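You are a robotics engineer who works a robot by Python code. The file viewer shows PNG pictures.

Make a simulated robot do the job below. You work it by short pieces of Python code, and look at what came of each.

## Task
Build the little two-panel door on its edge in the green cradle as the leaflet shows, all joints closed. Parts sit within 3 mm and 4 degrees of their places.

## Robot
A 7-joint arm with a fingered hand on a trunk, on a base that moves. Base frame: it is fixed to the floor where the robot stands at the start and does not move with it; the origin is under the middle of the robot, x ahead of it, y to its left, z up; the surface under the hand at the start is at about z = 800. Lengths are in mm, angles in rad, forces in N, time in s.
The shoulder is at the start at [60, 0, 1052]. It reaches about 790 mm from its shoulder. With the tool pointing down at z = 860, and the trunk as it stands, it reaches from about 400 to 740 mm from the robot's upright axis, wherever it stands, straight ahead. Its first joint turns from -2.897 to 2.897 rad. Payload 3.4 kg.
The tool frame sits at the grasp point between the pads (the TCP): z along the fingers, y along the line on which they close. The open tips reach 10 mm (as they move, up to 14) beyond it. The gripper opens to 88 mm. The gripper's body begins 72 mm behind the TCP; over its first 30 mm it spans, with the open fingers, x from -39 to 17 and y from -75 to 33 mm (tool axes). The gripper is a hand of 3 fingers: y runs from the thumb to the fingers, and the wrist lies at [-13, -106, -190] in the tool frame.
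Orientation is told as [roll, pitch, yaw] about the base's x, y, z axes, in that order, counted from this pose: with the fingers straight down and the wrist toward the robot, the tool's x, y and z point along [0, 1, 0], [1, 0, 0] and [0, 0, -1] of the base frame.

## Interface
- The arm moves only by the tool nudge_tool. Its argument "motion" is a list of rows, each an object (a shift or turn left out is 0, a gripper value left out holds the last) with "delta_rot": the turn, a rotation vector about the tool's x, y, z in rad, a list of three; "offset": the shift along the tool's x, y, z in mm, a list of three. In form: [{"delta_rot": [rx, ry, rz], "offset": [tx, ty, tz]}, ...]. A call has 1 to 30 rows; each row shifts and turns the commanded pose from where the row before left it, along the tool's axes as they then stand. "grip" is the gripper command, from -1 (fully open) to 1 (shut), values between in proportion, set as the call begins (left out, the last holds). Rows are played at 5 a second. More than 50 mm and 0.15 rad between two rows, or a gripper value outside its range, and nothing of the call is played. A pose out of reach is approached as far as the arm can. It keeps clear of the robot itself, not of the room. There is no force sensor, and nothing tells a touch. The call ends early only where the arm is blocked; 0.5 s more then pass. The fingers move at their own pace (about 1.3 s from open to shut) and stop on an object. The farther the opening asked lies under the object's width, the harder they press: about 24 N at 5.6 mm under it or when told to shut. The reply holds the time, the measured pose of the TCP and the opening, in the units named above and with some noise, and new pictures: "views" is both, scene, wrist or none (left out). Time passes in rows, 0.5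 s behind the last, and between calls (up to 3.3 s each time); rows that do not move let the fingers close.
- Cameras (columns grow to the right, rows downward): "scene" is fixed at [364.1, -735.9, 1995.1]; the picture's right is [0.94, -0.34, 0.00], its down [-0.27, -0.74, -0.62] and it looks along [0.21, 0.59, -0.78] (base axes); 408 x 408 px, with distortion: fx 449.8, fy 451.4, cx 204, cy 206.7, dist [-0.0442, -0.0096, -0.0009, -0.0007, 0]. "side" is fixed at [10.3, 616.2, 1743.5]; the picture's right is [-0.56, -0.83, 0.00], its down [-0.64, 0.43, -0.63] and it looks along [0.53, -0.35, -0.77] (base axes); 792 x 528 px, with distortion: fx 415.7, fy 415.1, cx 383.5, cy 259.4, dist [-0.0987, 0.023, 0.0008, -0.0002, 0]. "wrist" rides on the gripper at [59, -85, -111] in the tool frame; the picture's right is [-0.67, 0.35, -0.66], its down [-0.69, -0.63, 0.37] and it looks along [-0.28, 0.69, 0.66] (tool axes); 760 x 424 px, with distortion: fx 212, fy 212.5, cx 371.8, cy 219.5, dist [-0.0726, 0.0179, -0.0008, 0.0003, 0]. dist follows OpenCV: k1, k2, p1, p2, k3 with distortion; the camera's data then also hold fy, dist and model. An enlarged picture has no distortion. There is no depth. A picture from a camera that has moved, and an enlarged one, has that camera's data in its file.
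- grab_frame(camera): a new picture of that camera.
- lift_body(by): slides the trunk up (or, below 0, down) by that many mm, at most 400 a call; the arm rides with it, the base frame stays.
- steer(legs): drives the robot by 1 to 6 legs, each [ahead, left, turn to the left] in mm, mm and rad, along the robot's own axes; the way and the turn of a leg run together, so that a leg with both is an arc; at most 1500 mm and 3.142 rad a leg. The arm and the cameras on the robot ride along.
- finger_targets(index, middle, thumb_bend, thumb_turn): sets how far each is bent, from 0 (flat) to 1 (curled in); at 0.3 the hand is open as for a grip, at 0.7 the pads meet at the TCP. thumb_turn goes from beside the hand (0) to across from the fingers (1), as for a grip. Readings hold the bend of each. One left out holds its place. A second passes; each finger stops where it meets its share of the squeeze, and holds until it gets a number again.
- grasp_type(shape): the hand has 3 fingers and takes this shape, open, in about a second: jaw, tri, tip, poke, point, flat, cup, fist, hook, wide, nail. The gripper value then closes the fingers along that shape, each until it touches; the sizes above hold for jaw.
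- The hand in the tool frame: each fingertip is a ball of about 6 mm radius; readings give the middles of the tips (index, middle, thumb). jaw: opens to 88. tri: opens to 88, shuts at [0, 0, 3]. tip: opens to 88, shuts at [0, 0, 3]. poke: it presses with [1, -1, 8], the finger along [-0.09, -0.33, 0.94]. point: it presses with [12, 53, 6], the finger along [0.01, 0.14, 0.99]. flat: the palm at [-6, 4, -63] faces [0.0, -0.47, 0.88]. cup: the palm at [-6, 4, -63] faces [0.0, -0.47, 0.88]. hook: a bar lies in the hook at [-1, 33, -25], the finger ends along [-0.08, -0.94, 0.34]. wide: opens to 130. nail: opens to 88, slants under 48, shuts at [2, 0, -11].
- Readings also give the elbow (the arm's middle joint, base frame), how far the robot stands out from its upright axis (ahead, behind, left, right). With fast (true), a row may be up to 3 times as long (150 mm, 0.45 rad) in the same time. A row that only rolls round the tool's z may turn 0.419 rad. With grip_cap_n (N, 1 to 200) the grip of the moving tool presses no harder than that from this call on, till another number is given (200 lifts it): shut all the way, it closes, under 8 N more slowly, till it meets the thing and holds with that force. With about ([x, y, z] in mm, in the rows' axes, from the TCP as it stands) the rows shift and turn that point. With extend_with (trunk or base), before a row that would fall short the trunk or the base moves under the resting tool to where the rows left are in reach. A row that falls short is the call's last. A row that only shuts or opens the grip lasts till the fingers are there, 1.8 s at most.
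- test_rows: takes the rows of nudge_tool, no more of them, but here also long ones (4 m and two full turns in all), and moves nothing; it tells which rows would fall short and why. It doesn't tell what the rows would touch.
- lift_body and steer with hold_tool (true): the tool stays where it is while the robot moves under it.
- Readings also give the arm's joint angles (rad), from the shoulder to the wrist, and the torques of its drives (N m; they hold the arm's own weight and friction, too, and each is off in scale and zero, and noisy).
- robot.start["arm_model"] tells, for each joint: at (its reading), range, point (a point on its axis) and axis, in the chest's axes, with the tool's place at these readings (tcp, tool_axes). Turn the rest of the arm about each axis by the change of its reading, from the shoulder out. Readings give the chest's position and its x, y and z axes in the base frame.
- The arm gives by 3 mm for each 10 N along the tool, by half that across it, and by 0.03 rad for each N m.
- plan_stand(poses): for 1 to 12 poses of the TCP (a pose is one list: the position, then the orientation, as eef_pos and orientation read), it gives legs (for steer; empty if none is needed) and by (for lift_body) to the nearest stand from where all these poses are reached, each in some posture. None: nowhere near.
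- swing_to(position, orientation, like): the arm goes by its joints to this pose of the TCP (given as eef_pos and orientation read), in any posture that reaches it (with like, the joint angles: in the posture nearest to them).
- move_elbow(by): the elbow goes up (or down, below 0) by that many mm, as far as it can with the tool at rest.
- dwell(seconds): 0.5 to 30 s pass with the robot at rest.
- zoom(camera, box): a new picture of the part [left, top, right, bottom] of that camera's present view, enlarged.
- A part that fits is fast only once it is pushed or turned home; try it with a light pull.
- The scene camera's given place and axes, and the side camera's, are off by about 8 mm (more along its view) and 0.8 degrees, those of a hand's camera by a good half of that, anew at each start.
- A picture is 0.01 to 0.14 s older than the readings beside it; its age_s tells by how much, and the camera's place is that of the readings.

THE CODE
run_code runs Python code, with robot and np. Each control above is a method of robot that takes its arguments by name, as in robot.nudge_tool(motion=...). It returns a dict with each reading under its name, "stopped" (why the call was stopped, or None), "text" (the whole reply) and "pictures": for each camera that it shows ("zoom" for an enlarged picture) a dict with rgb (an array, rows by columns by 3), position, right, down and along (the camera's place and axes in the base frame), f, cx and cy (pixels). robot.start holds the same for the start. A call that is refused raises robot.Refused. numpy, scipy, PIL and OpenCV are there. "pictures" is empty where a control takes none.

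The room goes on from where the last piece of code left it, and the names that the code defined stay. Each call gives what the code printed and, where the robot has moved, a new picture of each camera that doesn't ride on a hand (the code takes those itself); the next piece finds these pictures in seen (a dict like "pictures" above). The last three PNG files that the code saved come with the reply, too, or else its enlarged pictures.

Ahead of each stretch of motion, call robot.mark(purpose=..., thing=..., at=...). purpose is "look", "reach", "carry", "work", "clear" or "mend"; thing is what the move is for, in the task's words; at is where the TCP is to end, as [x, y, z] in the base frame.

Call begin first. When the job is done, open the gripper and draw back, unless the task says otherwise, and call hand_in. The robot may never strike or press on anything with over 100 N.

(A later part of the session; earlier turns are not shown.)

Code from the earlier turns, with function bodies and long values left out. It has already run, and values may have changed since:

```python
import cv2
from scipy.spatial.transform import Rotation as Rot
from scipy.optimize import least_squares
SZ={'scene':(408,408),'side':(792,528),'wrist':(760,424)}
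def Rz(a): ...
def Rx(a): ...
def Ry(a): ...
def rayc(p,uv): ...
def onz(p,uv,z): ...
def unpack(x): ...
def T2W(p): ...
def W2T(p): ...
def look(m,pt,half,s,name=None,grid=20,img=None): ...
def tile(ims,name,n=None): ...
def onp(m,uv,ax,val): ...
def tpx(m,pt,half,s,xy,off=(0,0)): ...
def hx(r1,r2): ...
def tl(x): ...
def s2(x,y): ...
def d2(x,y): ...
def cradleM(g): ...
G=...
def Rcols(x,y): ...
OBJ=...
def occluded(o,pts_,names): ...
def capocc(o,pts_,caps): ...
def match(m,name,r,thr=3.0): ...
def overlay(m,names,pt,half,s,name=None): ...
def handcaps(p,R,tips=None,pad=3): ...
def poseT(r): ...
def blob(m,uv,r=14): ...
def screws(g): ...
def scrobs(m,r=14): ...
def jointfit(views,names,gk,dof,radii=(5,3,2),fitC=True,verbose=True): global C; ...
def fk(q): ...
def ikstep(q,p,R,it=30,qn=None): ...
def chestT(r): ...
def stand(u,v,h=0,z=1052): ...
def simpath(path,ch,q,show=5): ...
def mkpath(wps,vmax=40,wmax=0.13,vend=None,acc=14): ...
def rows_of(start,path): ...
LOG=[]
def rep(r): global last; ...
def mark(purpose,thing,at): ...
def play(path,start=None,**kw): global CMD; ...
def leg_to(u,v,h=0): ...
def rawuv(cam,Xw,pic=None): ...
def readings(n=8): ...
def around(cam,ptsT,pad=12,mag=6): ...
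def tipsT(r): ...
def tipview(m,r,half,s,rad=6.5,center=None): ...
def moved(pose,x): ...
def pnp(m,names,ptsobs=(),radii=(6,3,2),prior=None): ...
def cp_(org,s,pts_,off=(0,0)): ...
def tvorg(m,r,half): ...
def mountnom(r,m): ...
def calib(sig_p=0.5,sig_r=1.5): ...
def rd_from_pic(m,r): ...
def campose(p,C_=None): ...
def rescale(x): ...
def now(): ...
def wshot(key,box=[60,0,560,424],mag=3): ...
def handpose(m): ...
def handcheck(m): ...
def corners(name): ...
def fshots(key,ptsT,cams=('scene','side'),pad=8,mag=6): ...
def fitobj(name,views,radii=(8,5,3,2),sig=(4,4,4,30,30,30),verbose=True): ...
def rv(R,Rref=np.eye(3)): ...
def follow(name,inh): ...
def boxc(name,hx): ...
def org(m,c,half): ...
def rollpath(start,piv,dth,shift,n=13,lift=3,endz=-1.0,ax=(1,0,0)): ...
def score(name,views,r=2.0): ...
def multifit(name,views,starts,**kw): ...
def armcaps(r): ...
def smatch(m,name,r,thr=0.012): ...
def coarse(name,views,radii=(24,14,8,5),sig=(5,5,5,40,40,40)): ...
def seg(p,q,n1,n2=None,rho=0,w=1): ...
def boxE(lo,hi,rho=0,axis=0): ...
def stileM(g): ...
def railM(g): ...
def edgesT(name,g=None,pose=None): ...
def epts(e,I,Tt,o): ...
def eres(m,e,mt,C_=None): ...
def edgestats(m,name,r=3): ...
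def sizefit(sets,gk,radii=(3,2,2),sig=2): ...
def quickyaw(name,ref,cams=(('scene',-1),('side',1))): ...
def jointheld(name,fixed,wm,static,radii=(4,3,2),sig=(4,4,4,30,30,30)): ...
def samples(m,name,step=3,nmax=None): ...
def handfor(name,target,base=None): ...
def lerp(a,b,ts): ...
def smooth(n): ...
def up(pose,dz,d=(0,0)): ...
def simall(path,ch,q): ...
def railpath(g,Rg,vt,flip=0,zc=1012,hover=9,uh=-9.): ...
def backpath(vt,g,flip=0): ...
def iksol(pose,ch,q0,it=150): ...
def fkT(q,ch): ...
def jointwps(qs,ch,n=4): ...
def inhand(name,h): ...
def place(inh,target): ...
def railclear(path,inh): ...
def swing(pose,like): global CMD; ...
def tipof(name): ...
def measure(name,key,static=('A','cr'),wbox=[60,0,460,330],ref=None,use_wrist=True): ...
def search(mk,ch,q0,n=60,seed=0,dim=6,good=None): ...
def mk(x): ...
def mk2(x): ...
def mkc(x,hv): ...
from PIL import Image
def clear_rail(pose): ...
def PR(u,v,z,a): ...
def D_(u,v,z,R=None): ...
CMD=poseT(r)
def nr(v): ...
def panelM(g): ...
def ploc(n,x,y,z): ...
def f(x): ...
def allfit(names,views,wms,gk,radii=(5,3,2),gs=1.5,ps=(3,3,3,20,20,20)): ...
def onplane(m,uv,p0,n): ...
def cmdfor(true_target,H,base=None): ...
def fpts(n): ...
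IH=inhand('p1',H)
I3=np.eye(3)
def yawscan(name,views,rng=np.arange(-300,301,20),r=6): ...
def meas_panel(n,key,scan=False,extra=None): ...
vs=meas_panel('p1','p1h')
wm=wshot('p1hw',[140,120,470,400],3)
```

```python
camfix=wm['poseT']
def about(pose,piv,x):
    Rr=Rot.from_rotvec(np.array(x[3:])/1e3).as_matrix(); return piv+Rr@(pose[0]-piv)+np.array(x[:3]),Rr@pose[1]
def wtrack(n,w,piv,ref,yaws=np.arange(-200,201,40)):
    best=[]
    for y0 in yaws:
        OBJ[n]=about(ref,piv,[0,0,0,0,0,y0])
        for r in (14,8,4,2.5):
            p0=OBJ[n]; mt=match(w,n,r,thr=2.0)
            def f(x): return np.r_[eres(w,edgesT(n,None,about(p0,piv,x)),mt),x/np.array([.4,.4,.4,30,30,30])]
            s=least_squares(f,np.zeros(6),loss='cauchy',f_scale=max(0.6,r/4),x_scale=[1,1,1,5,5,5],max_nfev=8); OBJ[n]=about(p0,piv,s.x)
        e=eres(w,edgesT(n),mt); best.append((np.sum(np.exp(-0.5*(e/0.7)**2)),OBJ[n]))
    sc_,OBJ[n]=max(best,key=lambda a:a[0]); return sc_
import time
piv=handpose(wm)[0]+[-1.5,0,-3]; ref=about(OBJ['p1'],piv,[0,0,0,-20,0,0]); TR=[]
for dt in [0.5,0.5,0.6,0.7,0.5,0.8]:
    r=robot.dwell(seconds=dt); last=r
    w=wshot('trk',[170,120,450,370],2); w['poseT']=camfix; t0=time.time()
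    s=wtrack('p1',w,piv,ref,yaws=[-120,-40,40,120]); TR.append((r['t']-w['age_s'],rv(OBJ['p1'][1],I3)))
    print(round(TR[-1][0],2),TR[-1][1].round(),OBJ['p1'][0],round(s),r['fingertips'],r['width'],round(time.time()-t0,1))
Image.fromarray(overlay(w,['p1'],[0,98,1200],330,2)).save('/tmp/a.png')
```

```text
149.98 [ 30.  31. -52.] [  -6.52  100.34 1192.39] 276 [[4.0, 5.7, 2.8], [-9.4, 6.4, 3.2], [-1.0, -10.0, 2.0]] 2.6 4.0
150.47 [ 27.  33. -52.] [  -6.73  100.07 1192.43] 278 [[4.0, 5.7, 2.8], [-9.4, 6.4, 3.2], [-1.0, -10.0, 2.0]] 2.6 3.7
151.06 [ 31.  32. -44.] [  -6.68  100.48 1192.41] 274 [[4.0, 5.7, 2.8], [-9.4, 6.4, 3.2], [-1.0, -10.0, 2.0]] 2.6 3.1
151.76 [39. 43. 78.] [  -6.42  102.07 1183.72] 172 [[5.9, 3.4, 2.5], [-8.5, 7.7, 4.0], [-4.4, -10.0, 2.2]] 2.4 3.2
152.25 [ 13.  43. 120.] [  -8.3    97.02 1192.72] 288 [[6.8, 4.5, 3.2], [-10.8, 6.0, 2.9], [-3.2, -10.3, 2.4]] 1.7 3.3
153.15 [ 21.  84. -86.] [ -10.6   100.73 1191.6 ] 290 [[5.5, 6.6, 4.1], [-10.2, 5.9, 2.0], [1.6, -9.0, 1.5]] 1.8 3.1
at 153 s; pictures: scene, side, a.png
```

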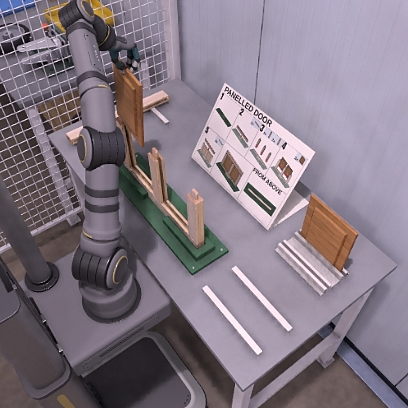

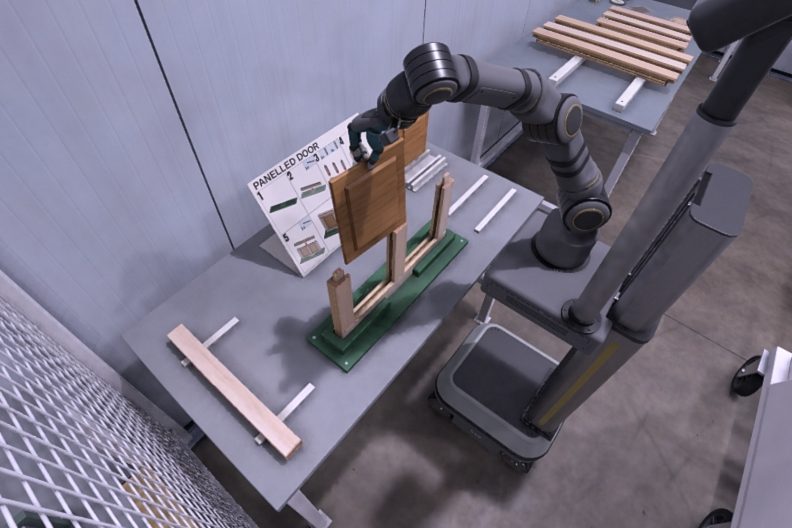

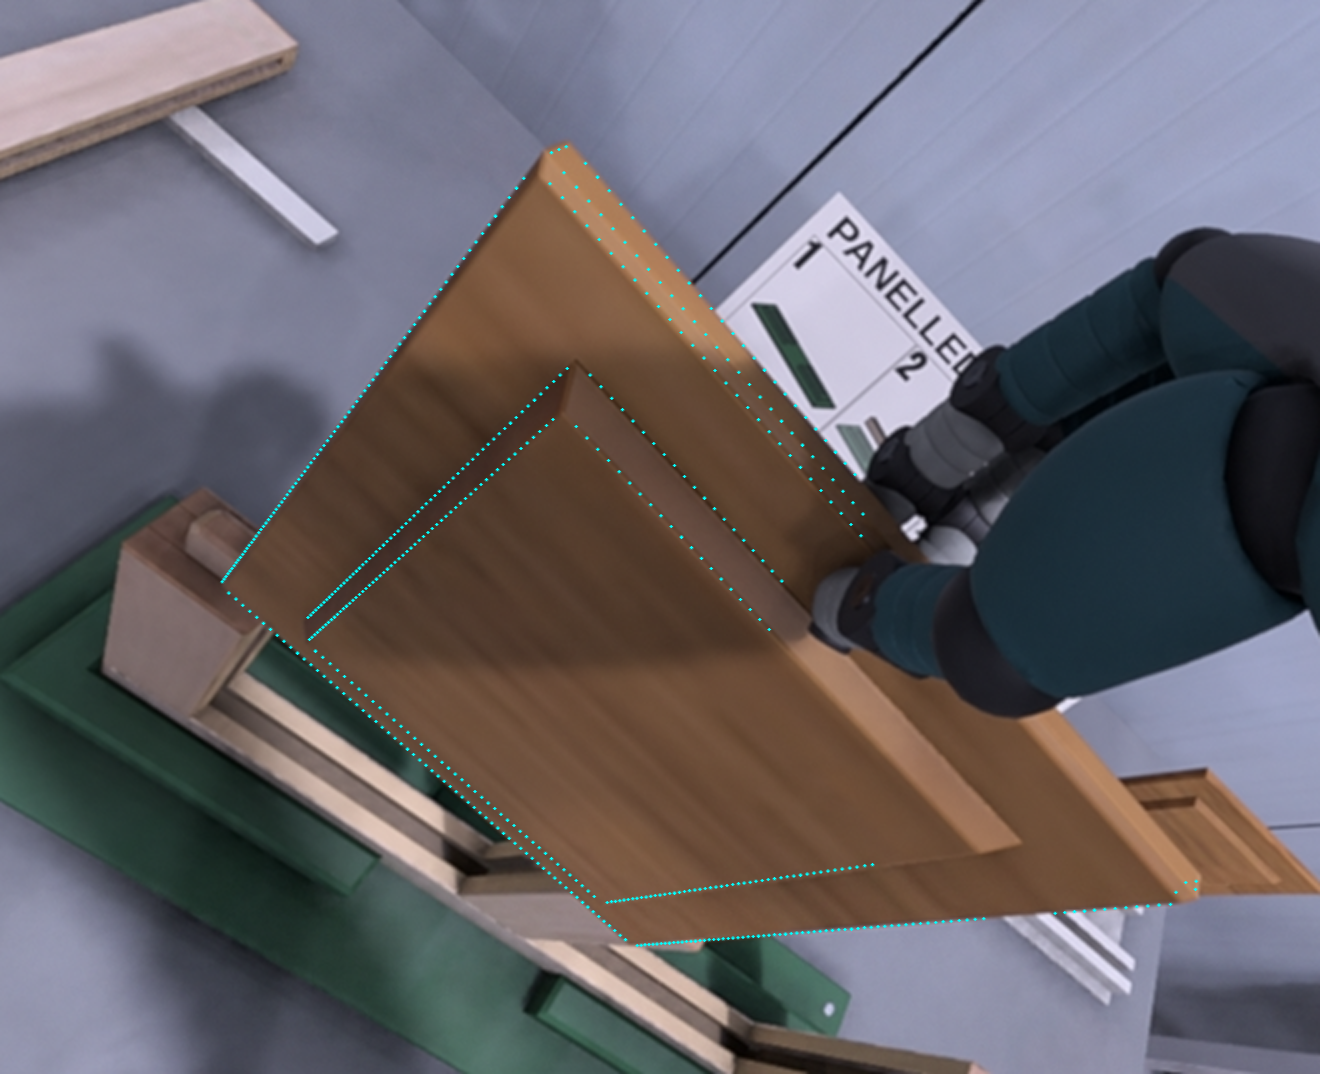

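```python
mark('carry','near panel',CMD[0])
r=play([CMD],grip_cap_n=12)
def track(n,dts,yaws=(-120,-40,40,120)):
    global last
    for dt in dts:
        if dt: last=robot.dwell(seconds=dt)
        r=last; w=wshot('trk',[170,120,450,370],2); w['poseT']=camfix
        s=wtrack(n,w,piv,ref,yaws=yaws)
        print(round(r['t']-w['age_s'],2),rv(OBJ[n][1],I3).round(),OBJ[n][0],round(s),r['fingertips'],r['width'],r['bend'])
    return w
ref=about(OBJ['p1'],piv,[0,0,0,0,-40,86])
w=track('p1',[0,0.5,0.5])
```

```text
t 154.1 stopped None | T pos [  -2.77  100.13 1286.4 ] | width 3.0 bend [0.69, 0.71, 0.67, 1.0] | q [-0.57  0.49  0.88  0.83 -1.    1.68  1.08] | tq [ -0.41 -11.8    1.64  -6.15  -0.69  -0.49   0.07]
   tips [[5.5, 7.6, 4.1], [-9.2, 4.7, 3.9], [0.5, -10.5, 2.5]] base [-375.93 -270.15] 0.003 chest z 1115.5
   rows 1 miss [-2.77  1.13 -1.6 ] mrad [ 0.22 -3.78  3.22]
154.05 [  34.   32. -130.] [  -9.23   98.3  1193.21] 133 [[5.5, 7.6, 4.1], [-9.2, 4.7, 3.9], [0.5, -10.5, 2.5]] 3.0 [0.69, 0.71, 0.67, 1.0]
154.57 [ -23.   41. -189.] [  -7.86   95.88 1190.53] 299 [[4.0, 7.2, 2.9], [-9.8, 5.2, 2.8], [0.5, -10.5, 2.5]] 2.9 [0.69, 0.7, 0.67, 1.0]
155.06 [ -27.   42. -140.] [  -7.94   95.21 1191.  ] 296 [[4.0, 7.2, 2.9], [-9.1, 4.8, 3.3], [-0.4, -9.4, 3.1]] 3.5 [0.69, 0.7, 0.66, 1.0]
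at 155 s; pictures: scene, side, 811_zoom.png, 813_zoom.png, 814_zoom.png
```

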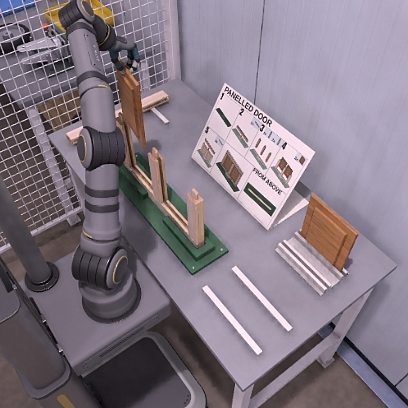

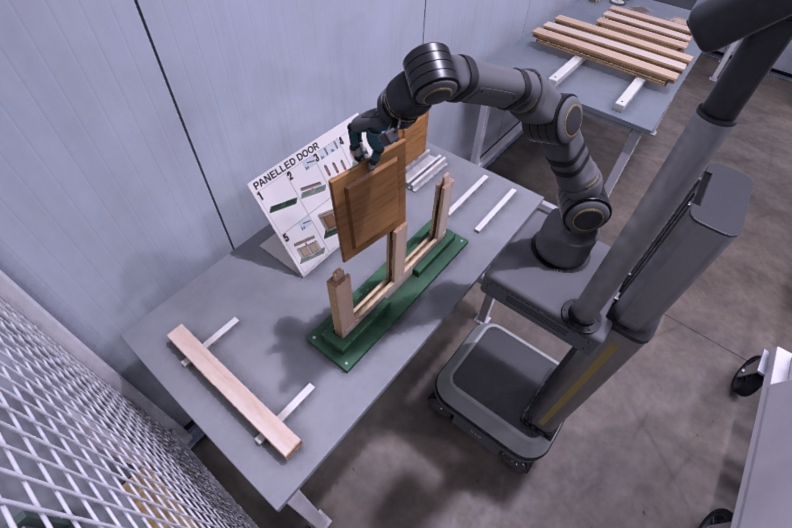

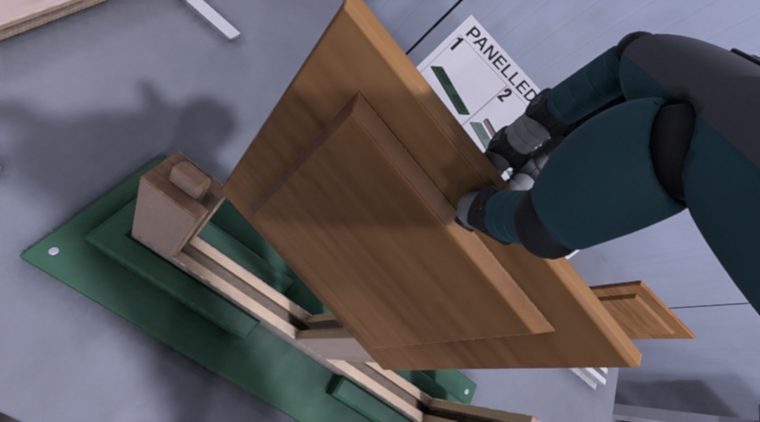

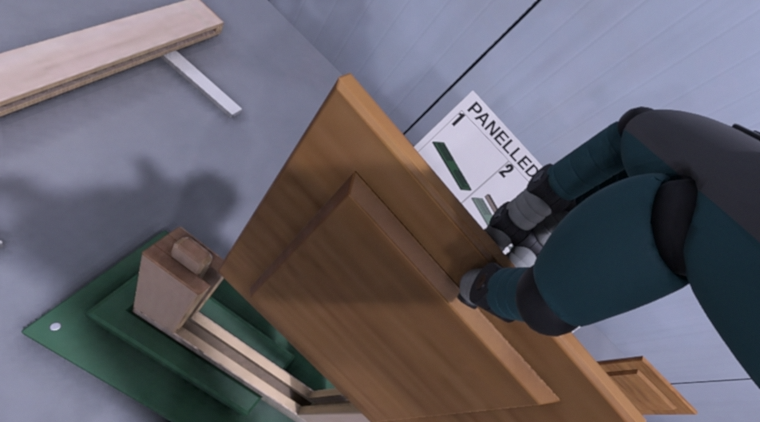

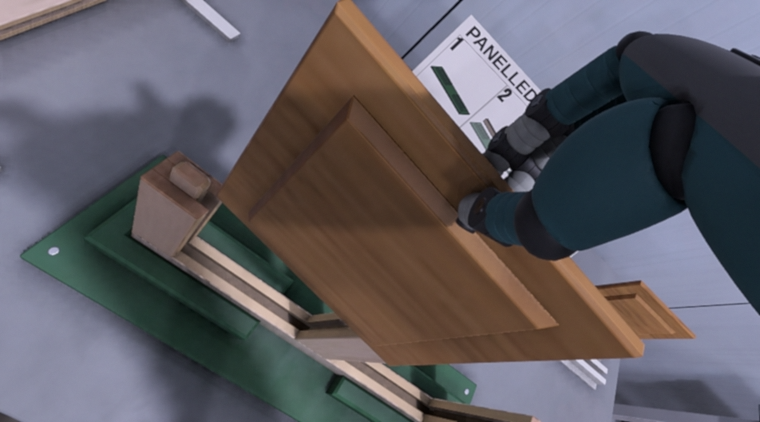

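```python
ims=[]
for cam,half in (('scene',17),('side',22)):
    uv=rawuv(cam,T2W([-3,99,1292]))[0]; W_,H_=SZ[cam]; hw=half*W_/H_
    p=robot.zoom(camera=cam,box=[int(uv[0]-hw),int(uv[1]-half),int(uv[0]+hw),int(uv[1]+half)])['pictures']['zoom']; ims.append(cv2.resize(p['rgb'],None,fx=700/p['rgb'].shape[0],fy=700/p['rgb'].shape[0],interpolation=cv2.INTER_CUBIC))
tile(ims,'/tmp/a.png')
p=robot.zoom(camera='wrist',box=[310,205,436,276])['pictures']['zoom']; Image.fromarray(p['rgb']).resize((1520,848),Image.LANCZOS).save('/tmp/b.png')
for r_ in LOG: print(r_['t'],r_['width'],r_['bend'],r_['fingertips'])
```

```text
3.8 66.0 [0.4, 0.4, 0.4, 0.99] [[4.7, 39.7, 3.5], [-9.2, 39.1, 3.0], [0.4, -39.7, 2.5]]
6.6 66.0 [0.4, 0.4, 0.4, 0.99] [[4.7, 39.7, 3.5], [-9.2, 39.1, 3.0], [0.4, -39.7, 2.5]]
8.1 66.0 [0.4, 0.4, 0.4, 0.99] [[4.7, 39.7, 3.5], [-9.2, 39.1, 3.0], [0.4, -39.7, 2.5]]
10.5 35.7 [0.52, 0.52, 0.55, 1.0] [[4.1, 24.4, 3.3], [-9.9, 26.1, 3.7], [-0.2, -24.2, 2.4]]
14.7 35.1 [0.52, 0.52, 0.58, 1.0] [[4.2, 25.9, 2.8], [-10.1, 26.8, 3.5], [-0.5, -24.6, 1.4]]
16.1 51.3 [0.5, 0.52, 0.43, 1.0] [[4.3, 28.2, 2.5], [-9.3, 25.7, 2.7], [-4.4, -38.0, 2.0]]
19.1 50.4 [0.5, 0.5, 0.44, 1.0] [[5.6, 27.7, 2.7], [-9.1, 28.5, 2.3], [-4.9, -37.3, 1.6]]
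20.0 84.1 [0.31, 0.9, 0.21, 0.99] [[0.8, 48.3, 2.3], [-8.4, -3.2, -35.7], [0.5, -49.2, 1.7]]
21.5 50.5 [0.46, 0.93, 0.48, 1.0] [[-0.2, 32.3, 3.6], [-8.4, -3.0, -40.3], [0.0, -32.3, 2.3]]
22.3 50.5 [0.46, 0.93, 0.48, 1.0] [[-0.2, 32.3, 3.6], [-8.4, -3.0, -40.3], [0.0, -32.3, 2.3]]
23.6 38.5 [0.52, 0.97, 0.54, 1.0] [[0.0, 25.7, 2.9], [-7.3, -3.1, -45.3], [1.0, -26.6, 2.5]]
27.3 38.0 [0.51, 1.0, 0.55, 1.0] [[0.0, 25.7, 2.9], [-6.9, -2.3, -48.6], [1.0, -26.6, 2.5]]
32.5 50.7 [0.47, 0.93, 0.48, 1.0] [[1.4, 31.1, 4.6], [-7.4, -2.6, -40.2], [0.5, -31.6, 1.1]]
33.4 79.7 [0.31, 0.34, 0.33, 0.98] [[5.1, 49.0, 1.5], [-8.4, 45.9, 3.1], [-0.2, -50.1, 1.1]]
38.7 48.3 [0.48, 0.47, 0.48, 1.0] [[5.1, 30.2, 4.1], [-9.9, 31.0, 3.7], [-0.2, -30.3, 2.8]]
40.4 20.0 [0.61, 0.61, 0.6, 1.0] [[2.6, 15.3, 2.7], [-9.5, 15.8, 2.8], [-0.5, -19.0, 2.2]]
45.8 17.2 [0.62, 0.6, 0.6, 1.0] [[1.3, 14.5, 2.7], [-9.9, 16.2, 3.9], [-5.0, -19.1, 2.0]]
47.8 17.6 [0.62, 0.61, 0.6, 1.0] [[1.3, 14.5, 2.7], [-11.4, 16.0, 2.8], [-1.1, -19.2, 1.6]]
54.8 18.1 [0.62, 0.61, 0.6, 1.0] [[1.3, 14.5, 2.7], [-10.6, 15.8, 2.8], [-1.1, -19.2, 1.6]]
56.8 59.2 [0.43, 0.44, 0.43, 0.99] [[5.4, 34.8, 3.8], [-9.5, 35.4, 3.4], [-0.3, -35.3, 2.9]]
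62.2 59.2 [0.43, 0.44, 0.43, 0.99] [[5.4, 34.8, 3.8], [-9.5, 35.4, 3.4], [-0.3, -35.3, 2.9]]
65.0 59.2 [0.43, 0.44, 0.43, 0.99] [[5.4, 34.8, 3.8], [-9.5, 35.4, 3.4], [-0.3, -35.3, 2.9]]
69.3 55.5 [0.45, 0.45, 0.45, 0.99] [[4.9, 33.5, 3.5], [-8.3, 33.5, 2.9], [0.1, -34.3, 2.1]]
70.5 55.5 [0.45, 0.45, 0.45, 0.99] [[4.9, 33.5, 3.5], [-8.3, 33.5, 2.9], [0.1, -34.3, 2.1]]
72.0 37.7 [0.53, 0.53, 0.54, 1.0] [[5.6, 24.8, 2.8], [-9.1, 24.9, 3.3], [0.2, -26.6, 3.5]]
74.3 36.0 [0.53, 0.53, 0.54, 1.0] [[5.6, 24.8, 2.8], [-9.7, 24.8, 3.4], [0.2, -26.6, 3.5]]
78.8 35.1 [0.53, 0.53, 0.55, 1.0] [[5.6, 24.8, 2.8], [-9.0, 24.4, 3.8], [0.2, -26.6, 3.5]]
80.3 35.5 [0.53, 0.53, 0.55, 1.0] [[5.6, 24.8, 2.8], [-9.0, 24.4, 3.8], [0.2, -27.3, 1.9]]
82.6 35.5 [0.53, 0.53, 0.55, 1.0] [[5.6, 24.8, 2.8], [-9.0, 24.4, 3.8], [0.0, -26.5, 1.7]]
84.0 35.5 [0.53, 0.53, 0.55, 1.0] [[4.1, 25.1, 3.6], [-9.9, 24.6, 3.0], [-1.3, -27.0, 2.0]]
85.0 35.4 [0.53, 0.53, 0.6, 1.0] [[4.1, 25.1, 3.6], [-9.9, 24.6, 3.0], [-3.4, -27.2, 1.8]]
86.2 35.3 [0.53, 0.53, 0.55, 1.0] [[4.1, 25.1, 3.6], [-9.2, 24.2, 3.0], [-0.7, -26.6, 1.9]]
87.7 34.9 [0.53, 0.53, 0.55, 1.0] [[5.1, 24.2, 2.8], [-9.2, 24.2, 3.0], [-0.7, -26.6, 1.9]]
90.3 57.4 [0.44, 0.44, 0.44, 0.99] [[4.7, 33.8, 2.3], [-8.8, 34.5, 3.2], [0.5, -36.4, 3.7]]
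94.8 55.2 [0.45, 0.45, 0.45, 0.99] [[4.5, 32.4, 2.7], [-8.5, 33.2, 2.5], [0.4, -34.0, 2.6]]
95.8 55.2 [0.45, 0.45, 0.45, 0.99] [[4.5, 32.4, 2.7], [-8.5, 33.2, 2.5], [0.4, -34.0, 2.6]]
97.1 38.4 [0.53, 0.53, 0.55, 1.0] [[5.4, 25.4, 3.1], [-8.7, 25.3, 2.5], [-0.2, -26.8, 2.2]]
101.6 35.1 [0.53, 0.53, 0.55, 1.0] [[5.7, 24.2, 2.5], [-10.0, 24.9, 4.1], [0.4, -26.8, 2.8]]
103.9 35.0 [0.53, 0.53, 0.55, 1.0] [[2.9, 24.1, 2.6], [-9.2, 24.0, 4.6], [-0.9, -26.6, 3.6]]
105.6 34.0 [0.53, 0.53, 0.55, 1.0] [[5.1, 24.2, 1.5], [-9.2, 24.0, 4.6], [0.7, -27.2, 3.0]]
107.0 34.0 [0.53, 0.53, 0.55, 1.0] [[5.1, 24.2, 1.5], [-9.2, 24.0, 4.6], [0.3, -27.1, 2.8]]
108.5 34.0 [0.53, 0.53, 0.55, 1.0] [[5.1, 24.2, 1.5], [-9.2, 24.0, 4.6], [-1.0, -26.5, 3.0]]
113.1 56.9 [0.44, 0.45, 0.44, 0.99] [[5.3, 34.7, 4.0], [-8.8, 33.8, 3.3], [0.2, -34.6, 3.1]]
114.4 56.9 [0.44, 0.45, 0.44, 0.99] [[5.3, 34.7, 4.0], [-8.8, 33.8, 3.3], [0.2, -34.6, 3.1]]
115.9 37.5 [0.53, 0.52, 0.54, 1.0] [[4.6, 24.9, 3.0], [-8.6, 26.2, 3.0], [-0.1, -26.8, 2.6]]
120.8 34.8 [0.53, 0.53, 0.55, 1.0] [[4.4, 24.2, 2.7], [-8.8, 25.0, 2.8], [-1.1, -26.6, 2.1]]
122.6 34.8 [0.54, 0.53, 0.55, 1.0] [[4.4, 24.2, 2.7], [-8.8, 25.0, 2.8], [0.5, -27.0, 2.2]]
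124.8 34.9 [0.54, 0.53, 0.59, 1.0] [[4.4, 24.2, 2.7], [-8.8, 25.0, 2.8], [-0.9, -27.8, 2.5]]
129.3 57.7 [0.44, 0.44, 0.43, 0.99] [[4.7, 34.9, 2.3], [-9.4, 34.3, 3.0], [-0.1, -34.6, 2.8]]
132.1 57.7 [0.44, 0.44, 0.43, 0.99] [[4.7, 34.9, 2.3], [-9.4, 34.3, 3.0], [-0.1, -34.6, 2.8]]
133.4 57.7 [0.44, 0.44, 0.43, 0.99] [[4.7, 34.9, 2.3], [-9.4, 34.3, 3.0], [-0.1, -34.6, 2.8]]
135.1 57.7 [0.44, 0.44, 0.43, 0.99] [[4.7, 34.9, 2.3], [-9.4, 34.3, 3.0], [-0.1, -34.6, 2.8]]
136.6 33.4 [0.55, 0.56, 0.54, 1.0] [[4.4, 22.0, 2.6], [-10.3, 21.9, 3.7], [-0.2, -22.2, 2.8]]
138.7 4.7 [0.7, 0.7, 0.66, 1.0] [[4.6, 6.6, 3.2], [-9.3, 5.6, 2.7], [-0.6, -9.1, 1.7]]
145.0 2.0 [0.69, 0.7, 0.67, 1.0] [[6.1, 6.9, 3.5], [-10.2, 4.5, 2.9], [2.0, -8.6, 2.2]]
146.0 3.3 [0.7, 0.7, 0.66, 1.0] [[4.0, 5.7, 2.8], [-7.5, 5.7, 3.0], [0.3, -10.0, 1.8]]
149.0 2.2 [0.7, 0.71, 0.66, 1.0] [[4.0, 5.7, 2.8], [-12.3, 3.4, 2.6], [0.3, -10.0, 1.8]]
149.5 2.7 [0.7, 0.7, 0.66, 1.0] [[4.0, 5.7, 2.8], [-9.4, 6.4, 3.2], [-1.0, -10.0, 2.0]]
154.1 3.0 [0.69, 0.71, 0.67, 1.0] [[5.5, 7.6, 4.1], [-9.2, 4.7, 3.9], [0.5, -10.5, 2.5]]
at 155 s; pictures: b.png
```

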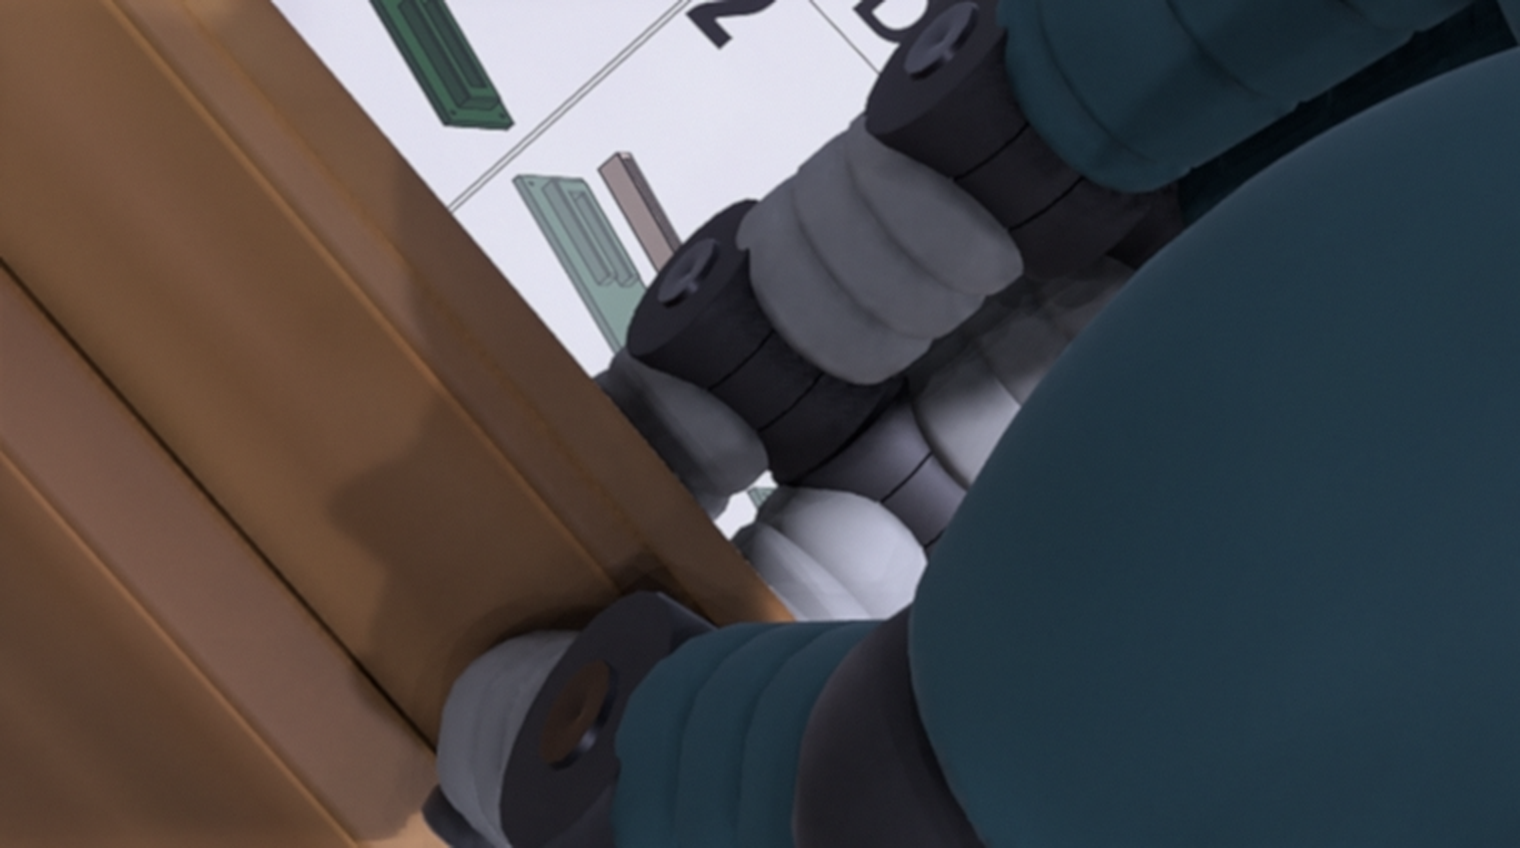

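View /tmp/a.png

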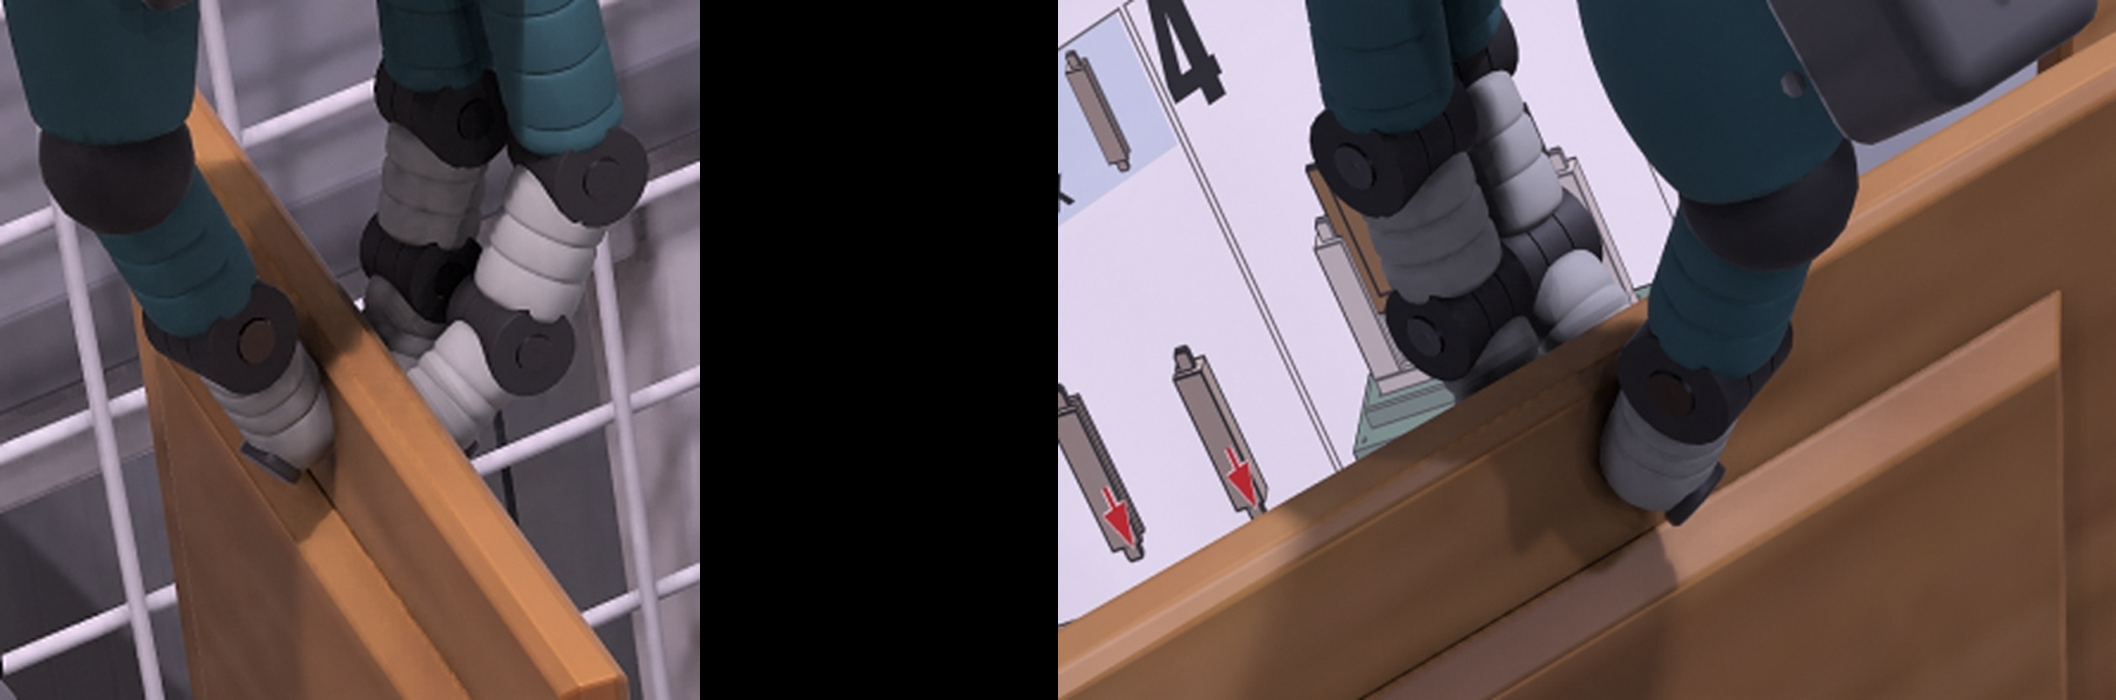

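```python
ref=about(OBJ['p1'],piv,[0,0,0,0,0,100])
w=track('p1',[0.5,0.6,0.5,0.7,0.5],yaws=(-120,-50,20,100))
Image.fromarray(overlay(w,['p1'],[0,98,1200],330,1)).save('/tmp/a.png')
```

```text
155.55 [ -18.   43. -124.] [  -7.96   96.   1191.14] 297 [[4.0, 7.2, 2.9], [-9.1, 4.8, 3.3], [-0.4, -9.4, 3.1]] 3.7 [0.69, 0.7, 0.66, 1.0]
156.15 [ -12.   42. -123.] [  -7.98   96.53 1191.14] 292 [[4.0, 7.2, 2.9], [-9.1, 4.8, 3.3], [-0.4, -9.4, 3.1]] 3.7 [0.69, 0.7, 0.66, 1.0]
156.68 [  -8.   43. -123.] [  -7.98   96.93 1191.1 ] 299 [[4.0, 7.2, 2.9], [-9.1, 4.8, 3.3], [-0.4, -9.4, 3.1]] 3.7 [0.69, 0.7, 0.66, 1.0]
157.38 [  11.   42. -123.] [  -7.88   98.76 1191.12] 298 [[4.0, 7.2, 2.9], [-9.1, 4.8, 3.3], [-0.4, -9.4, 3.1]] 3.4 [0.69, 0.7, 0.66, 1.0]
157.87 [ 10.  33. -59.] [  -7.28   98.09 1191.22] 278 [[3.2, 6.4, 3.2], [-9.1, 6.5, 2.9], [-0.4, -10.8, 3.2]] 2.8 [0.7, 0.7, 0.67, 1.0]
at 158 s; pictures: scene, side, a.png
```

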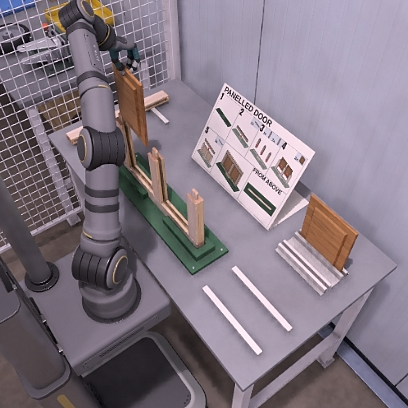

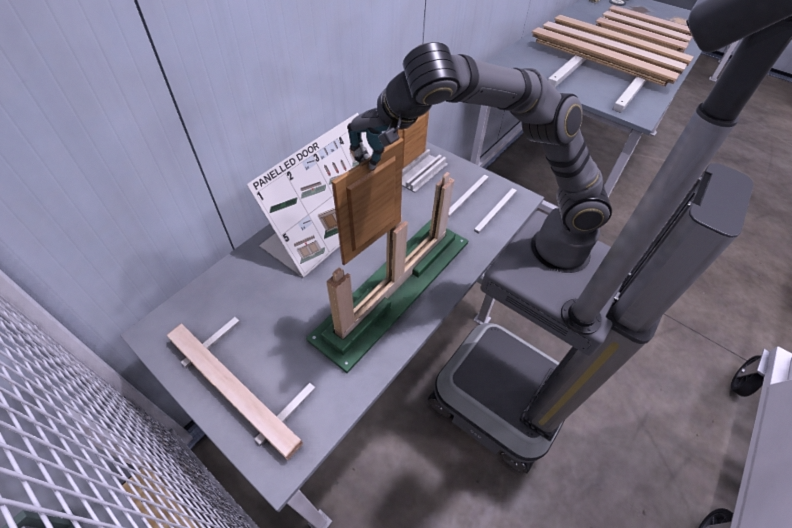

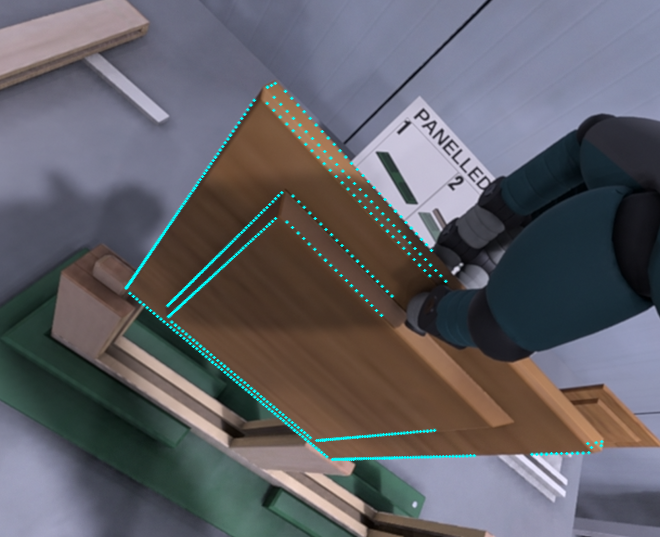

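```python
tg=(CMD[0]+[3.5,0.3,0.5],Rz(0.07)@Ry(-0.045)@CMD[1])
mark('carry','near panel',tg[0])
r=play(lerp(CMD,tg,smooth(5)),grip_cap_n=7)
def relock(static=('A','cr','r1','r2','B')):
    global camfix,piv
    w=wshot('lock',[60,60,470,400],2); pnp(w,list(static),radii=(10,6,4,3,2)); h=handcheck(w); camfix=w['poseT']; piv=h[0]+h[1]@[-1,-1.5,3]; return w,h
OBJ['p1']=(np.array([-0.5,98.3,1191.3]),I3)
w,H=relock()
ref=(np.array([piv[0],piv[1]-0.7,1191.3]),I3)
w=track('p1',[0,0.5,0.5],yaws=(-100,-35,35,100))
Image.fromarray(overlay(w,['p1'],[0,98,1200],330,1)).save('/tmp/a.png')
```

```text
t 159.5 stopped None | T pos [   1.94   98.1  1288.4 ] | width 2.7 bend [0.7, 0.69, 0.67, 1.0] | q [-0.5   0.44  0.9   0.93 -0.98  1.59  1.04] | tq [ -0.38 -10.76   1.41  -6.29  -0.79  -0.48   0.04]
   tips [[5.1, 6.5, 3.6], [-10.7, 6.1, 4.5], [-0.4, -10.8, 3.2]] base [-375.93 -270.15] 0.003 chest z 1115.5
   rows 5 miss [-1.56 -1.2  -0.1 ] mrad [-3.69 -1.05 -0.93]
pnp n 1053 med 0.26 sd [0.26 0.22 0.22 0.38 0.5  0.29]
hand by picture [   2.03   98.33 1288.55] minus reading [0.88 1.21 1.27] [-2.38  0.8  -0.79]
159.47 [20. 23. 46.] [  -2.74   97.37 1192.  ] 306 [[5.1, 6.5, 3.6], [-10.7, 6.1, 4.5], [-0.4, -10.8, 3.2]] 2.7 [0.7, 0.69, 0.67, 1.0]
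159.96 [25. 21. 46.] [  -2.63   97.86 1191.86] 301 [[5.1, 6.5, 3.6], [-10.7, 6.1, 4.5], [-0.4, -10.8, 3.2]] 2.7 [0.7, 0.69, 0.67, 1.0]
160.45 [33. 20. 46.] [  -2.51   98.65 1191.83] 301 [[5.1, 6.5, 3.6], [-10.7, 6.1, 4.5], [-0.4, -10.8, 3.2]] 2.7 [0.7, 0.69, 0.67, 1.0]
at 160 s; pictures: scene, side, a.png
```

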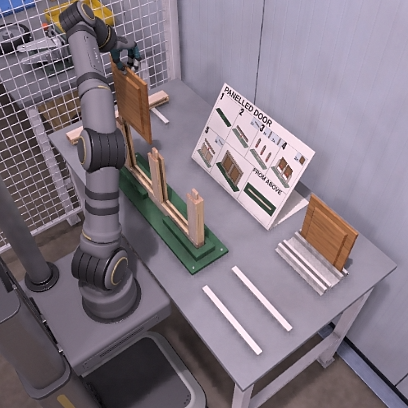

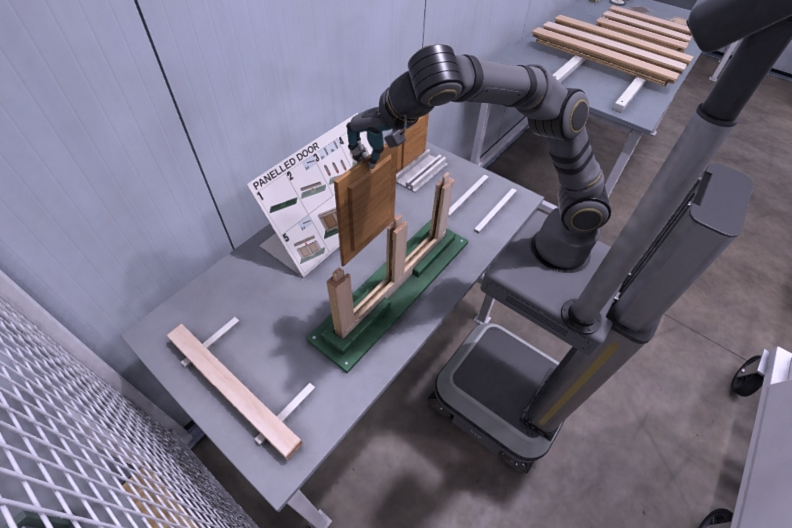

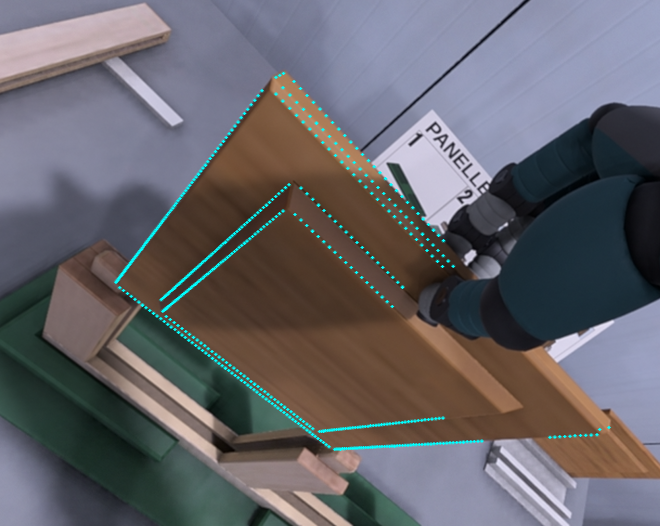

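```python
def bot(n): return ploc(n,0,G['pw']/2,-G['ph']/2),ploc(n,0,-G['pw']/2,-G['ph']/2)
def aim(n,vc,zlow,uc=-0.55,ky=1.0):
    L,Rr=bot(n); c=(L+Rr)/2; yaw=np.arctan2(-(L-Rr)[0],(L-Rr)[1])
    D=Rz(-ky*yaw); c2=piv+D@(c-piv)
    d=np.array([uc-c2[0],vc-c2[1],zlow-min(L[2],Rr[2])]); print('bottom',L,Rr,'yaw',round(yaw*1e3),'shift',d)
    return (CMD[0]+d+(D-I3)@(H[0]-piv),D@CMD[1])
tg=aim('p1',98.3,1054.5)
a=up(tg,CMD[0][2]-tg[0][2]-3)
path=lerp(CMD,a,smooth(4))+lerp(a,tg,[0.2,0.55,0.85,1])
mark('carry','near panel',tg[0])
OBJ['p1']=(OBJ['p1'][0]+tg[0]-CMD[0],Rz(-0.046)@OBJ['p1'][1])
r=play(path)
ref=OBJ['p1']; w,H=relock()
w=track('p1',[0],yaws=(-80,-25,25,80)); print(bot('p1'))
Image.fromarray(overlay(w,['p1','r1','r3'],[0,98,1160],330,2)).save('/tmp/a.png')
```

```text
bottom [  -8.5   186.74 1089.5 ] [  -0.81   17.41 1083.82] yaw 45 shift [  3.88  -4.02 -29.32]
t 162.6 stopped None | T pos [   5.27   95.63 1259.3 ] | width 3.8 bend [0.7, 0.7, 0.67, 1.0] | q [-0.4   0.41  0.95  1.09 -0.98  1.52  1.15] | tq [  0.28 -10.93   1.9   -6.14  -0.69  -0.52   0.09]
   tips [[5.1, 6.5, 3.6], [-9.1, 6.1, 2.5], [0.1, -11.0, 3.9]] base [-375.93 -270.15] 0.003 chest z 1115.3
   rows 8 miss [-2.15  0.41  0.12] mrad [-6.7  -1.97  3.34]
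pnp n 1135 med 0.29 sd [0.22 0.18 0.19 0.33 0.45 0.27]
hand by picture [   5.34   94.37 1258.99] minus reading [ 0.72 -0.52  0.21] [1.2  0.36 0.62]
162.58 [ 30.  -5. -18.] [   3.12   95.03 1162.26] 335 [[5.1, 6.5, 3.6], [-9.1, 6.1, 2.5], [0.1, -11.0, 3.9]] 3.8 [0.7, 0.7, 0.67, 1.0]
(array([   5.19,  182.93, 1059.6 ]), array([   2.16,   13.43, 1054.51]))
at 163 s; pictures: scene, side, a.png
```

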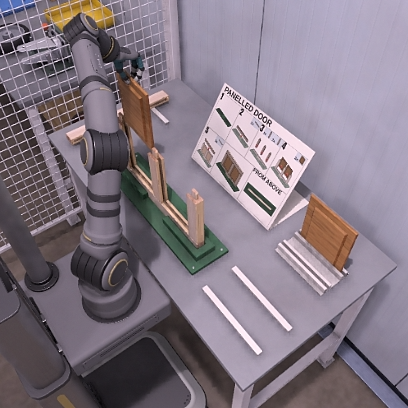

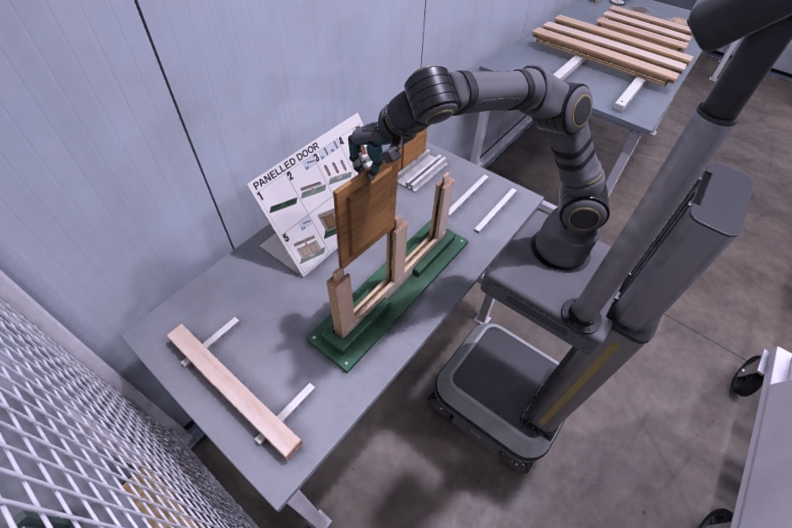

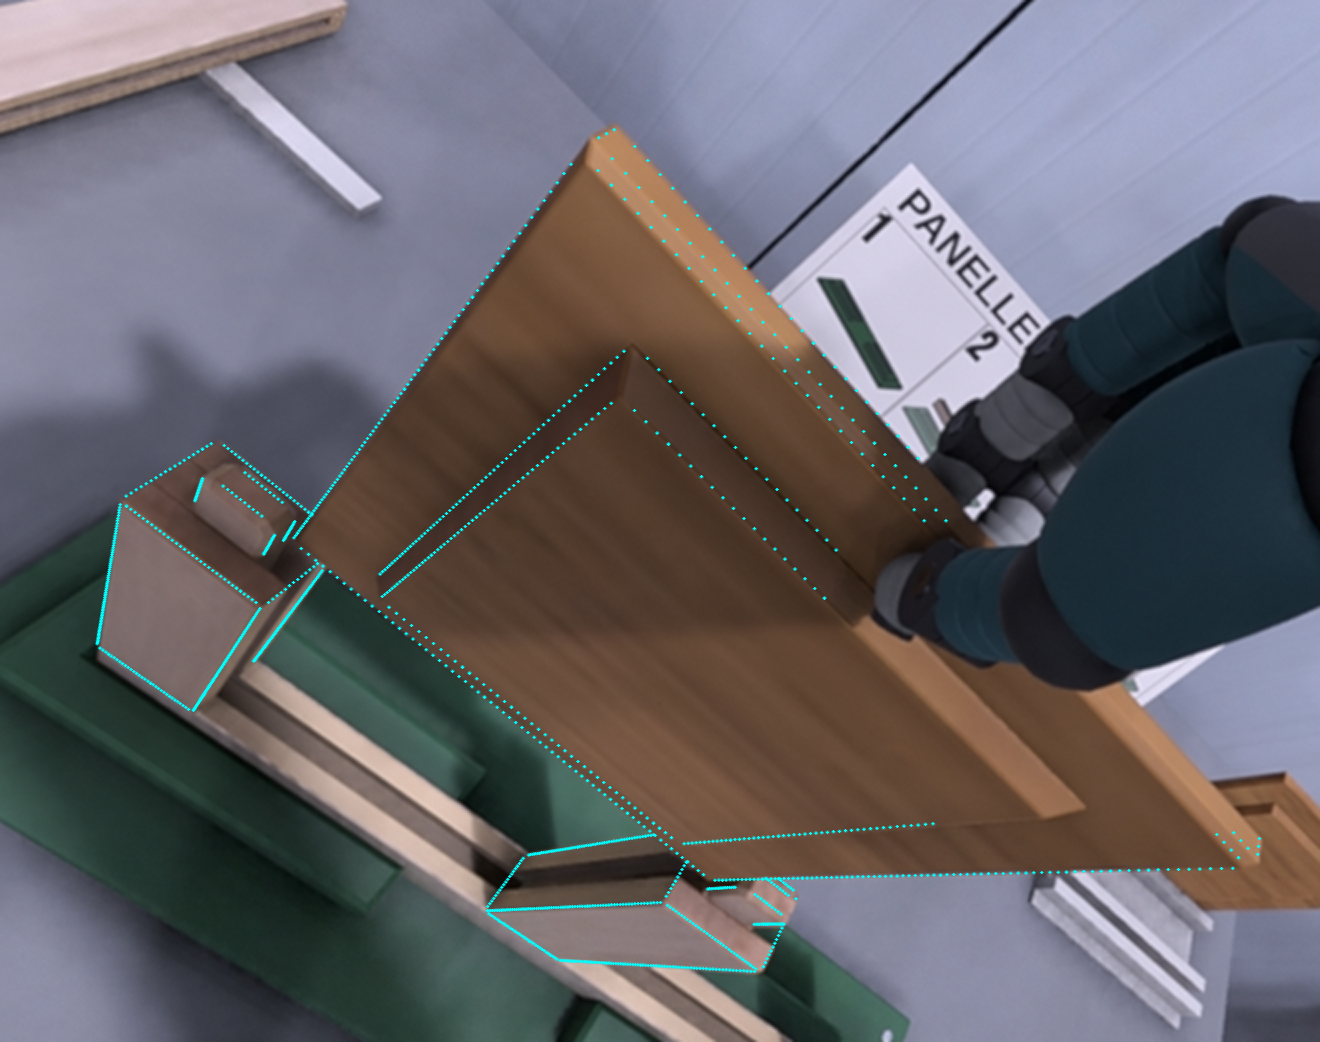

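```python
ref=about(OBJ['p1'],piv,[0,0,0,0,0,18])
w=track('p1',[0.5],yaws=(-80,-25,25,80)); print(bot('p1'))
Pw=OBJ['p1']
vs=fshots('p1i',np.r_[corners('p1')+[10,10,0],corners('p1')-[10,10,0]]); fitobj('p1',vs,radii=(4,3,2),sig=(2,2,2,15,15,15)); print(rv(OBJ['p1'][1],I3),bot('p1'))
tile([overlay(m,['p1','r1','r3'],[0,98,1140],420,1) for m in vs],'/tmp/c.png')
```

```text
163.07 [ 28.  -5. -19.] [   3.13   94.8  1162.24] 334 [[5.1, 6.5, 3.6], [-9.1, 6.1, 2.5], [0.1, -11.0, 3.9]] 3.8 [0.7, 0.7, 0.67, 1.0]
(array([   5.3 ,  182.46, 1059.38]), array([   2.13,   12.95, 1054.68]))
p1 n [386, 329] med [np.float64(0.36), np.float64(0.41)] sd [0.04 0.07 0.09 1.01 0.39 0.63] pos [   2.91   94.51 1161.84]
[ 27.8   -6.44 -25.5 ] (array([   5.78,  182.17, 1058.99]), array([   1.47,   12.69, 1054.27]))
at 163 s; pictures: scene, side, c.png
```

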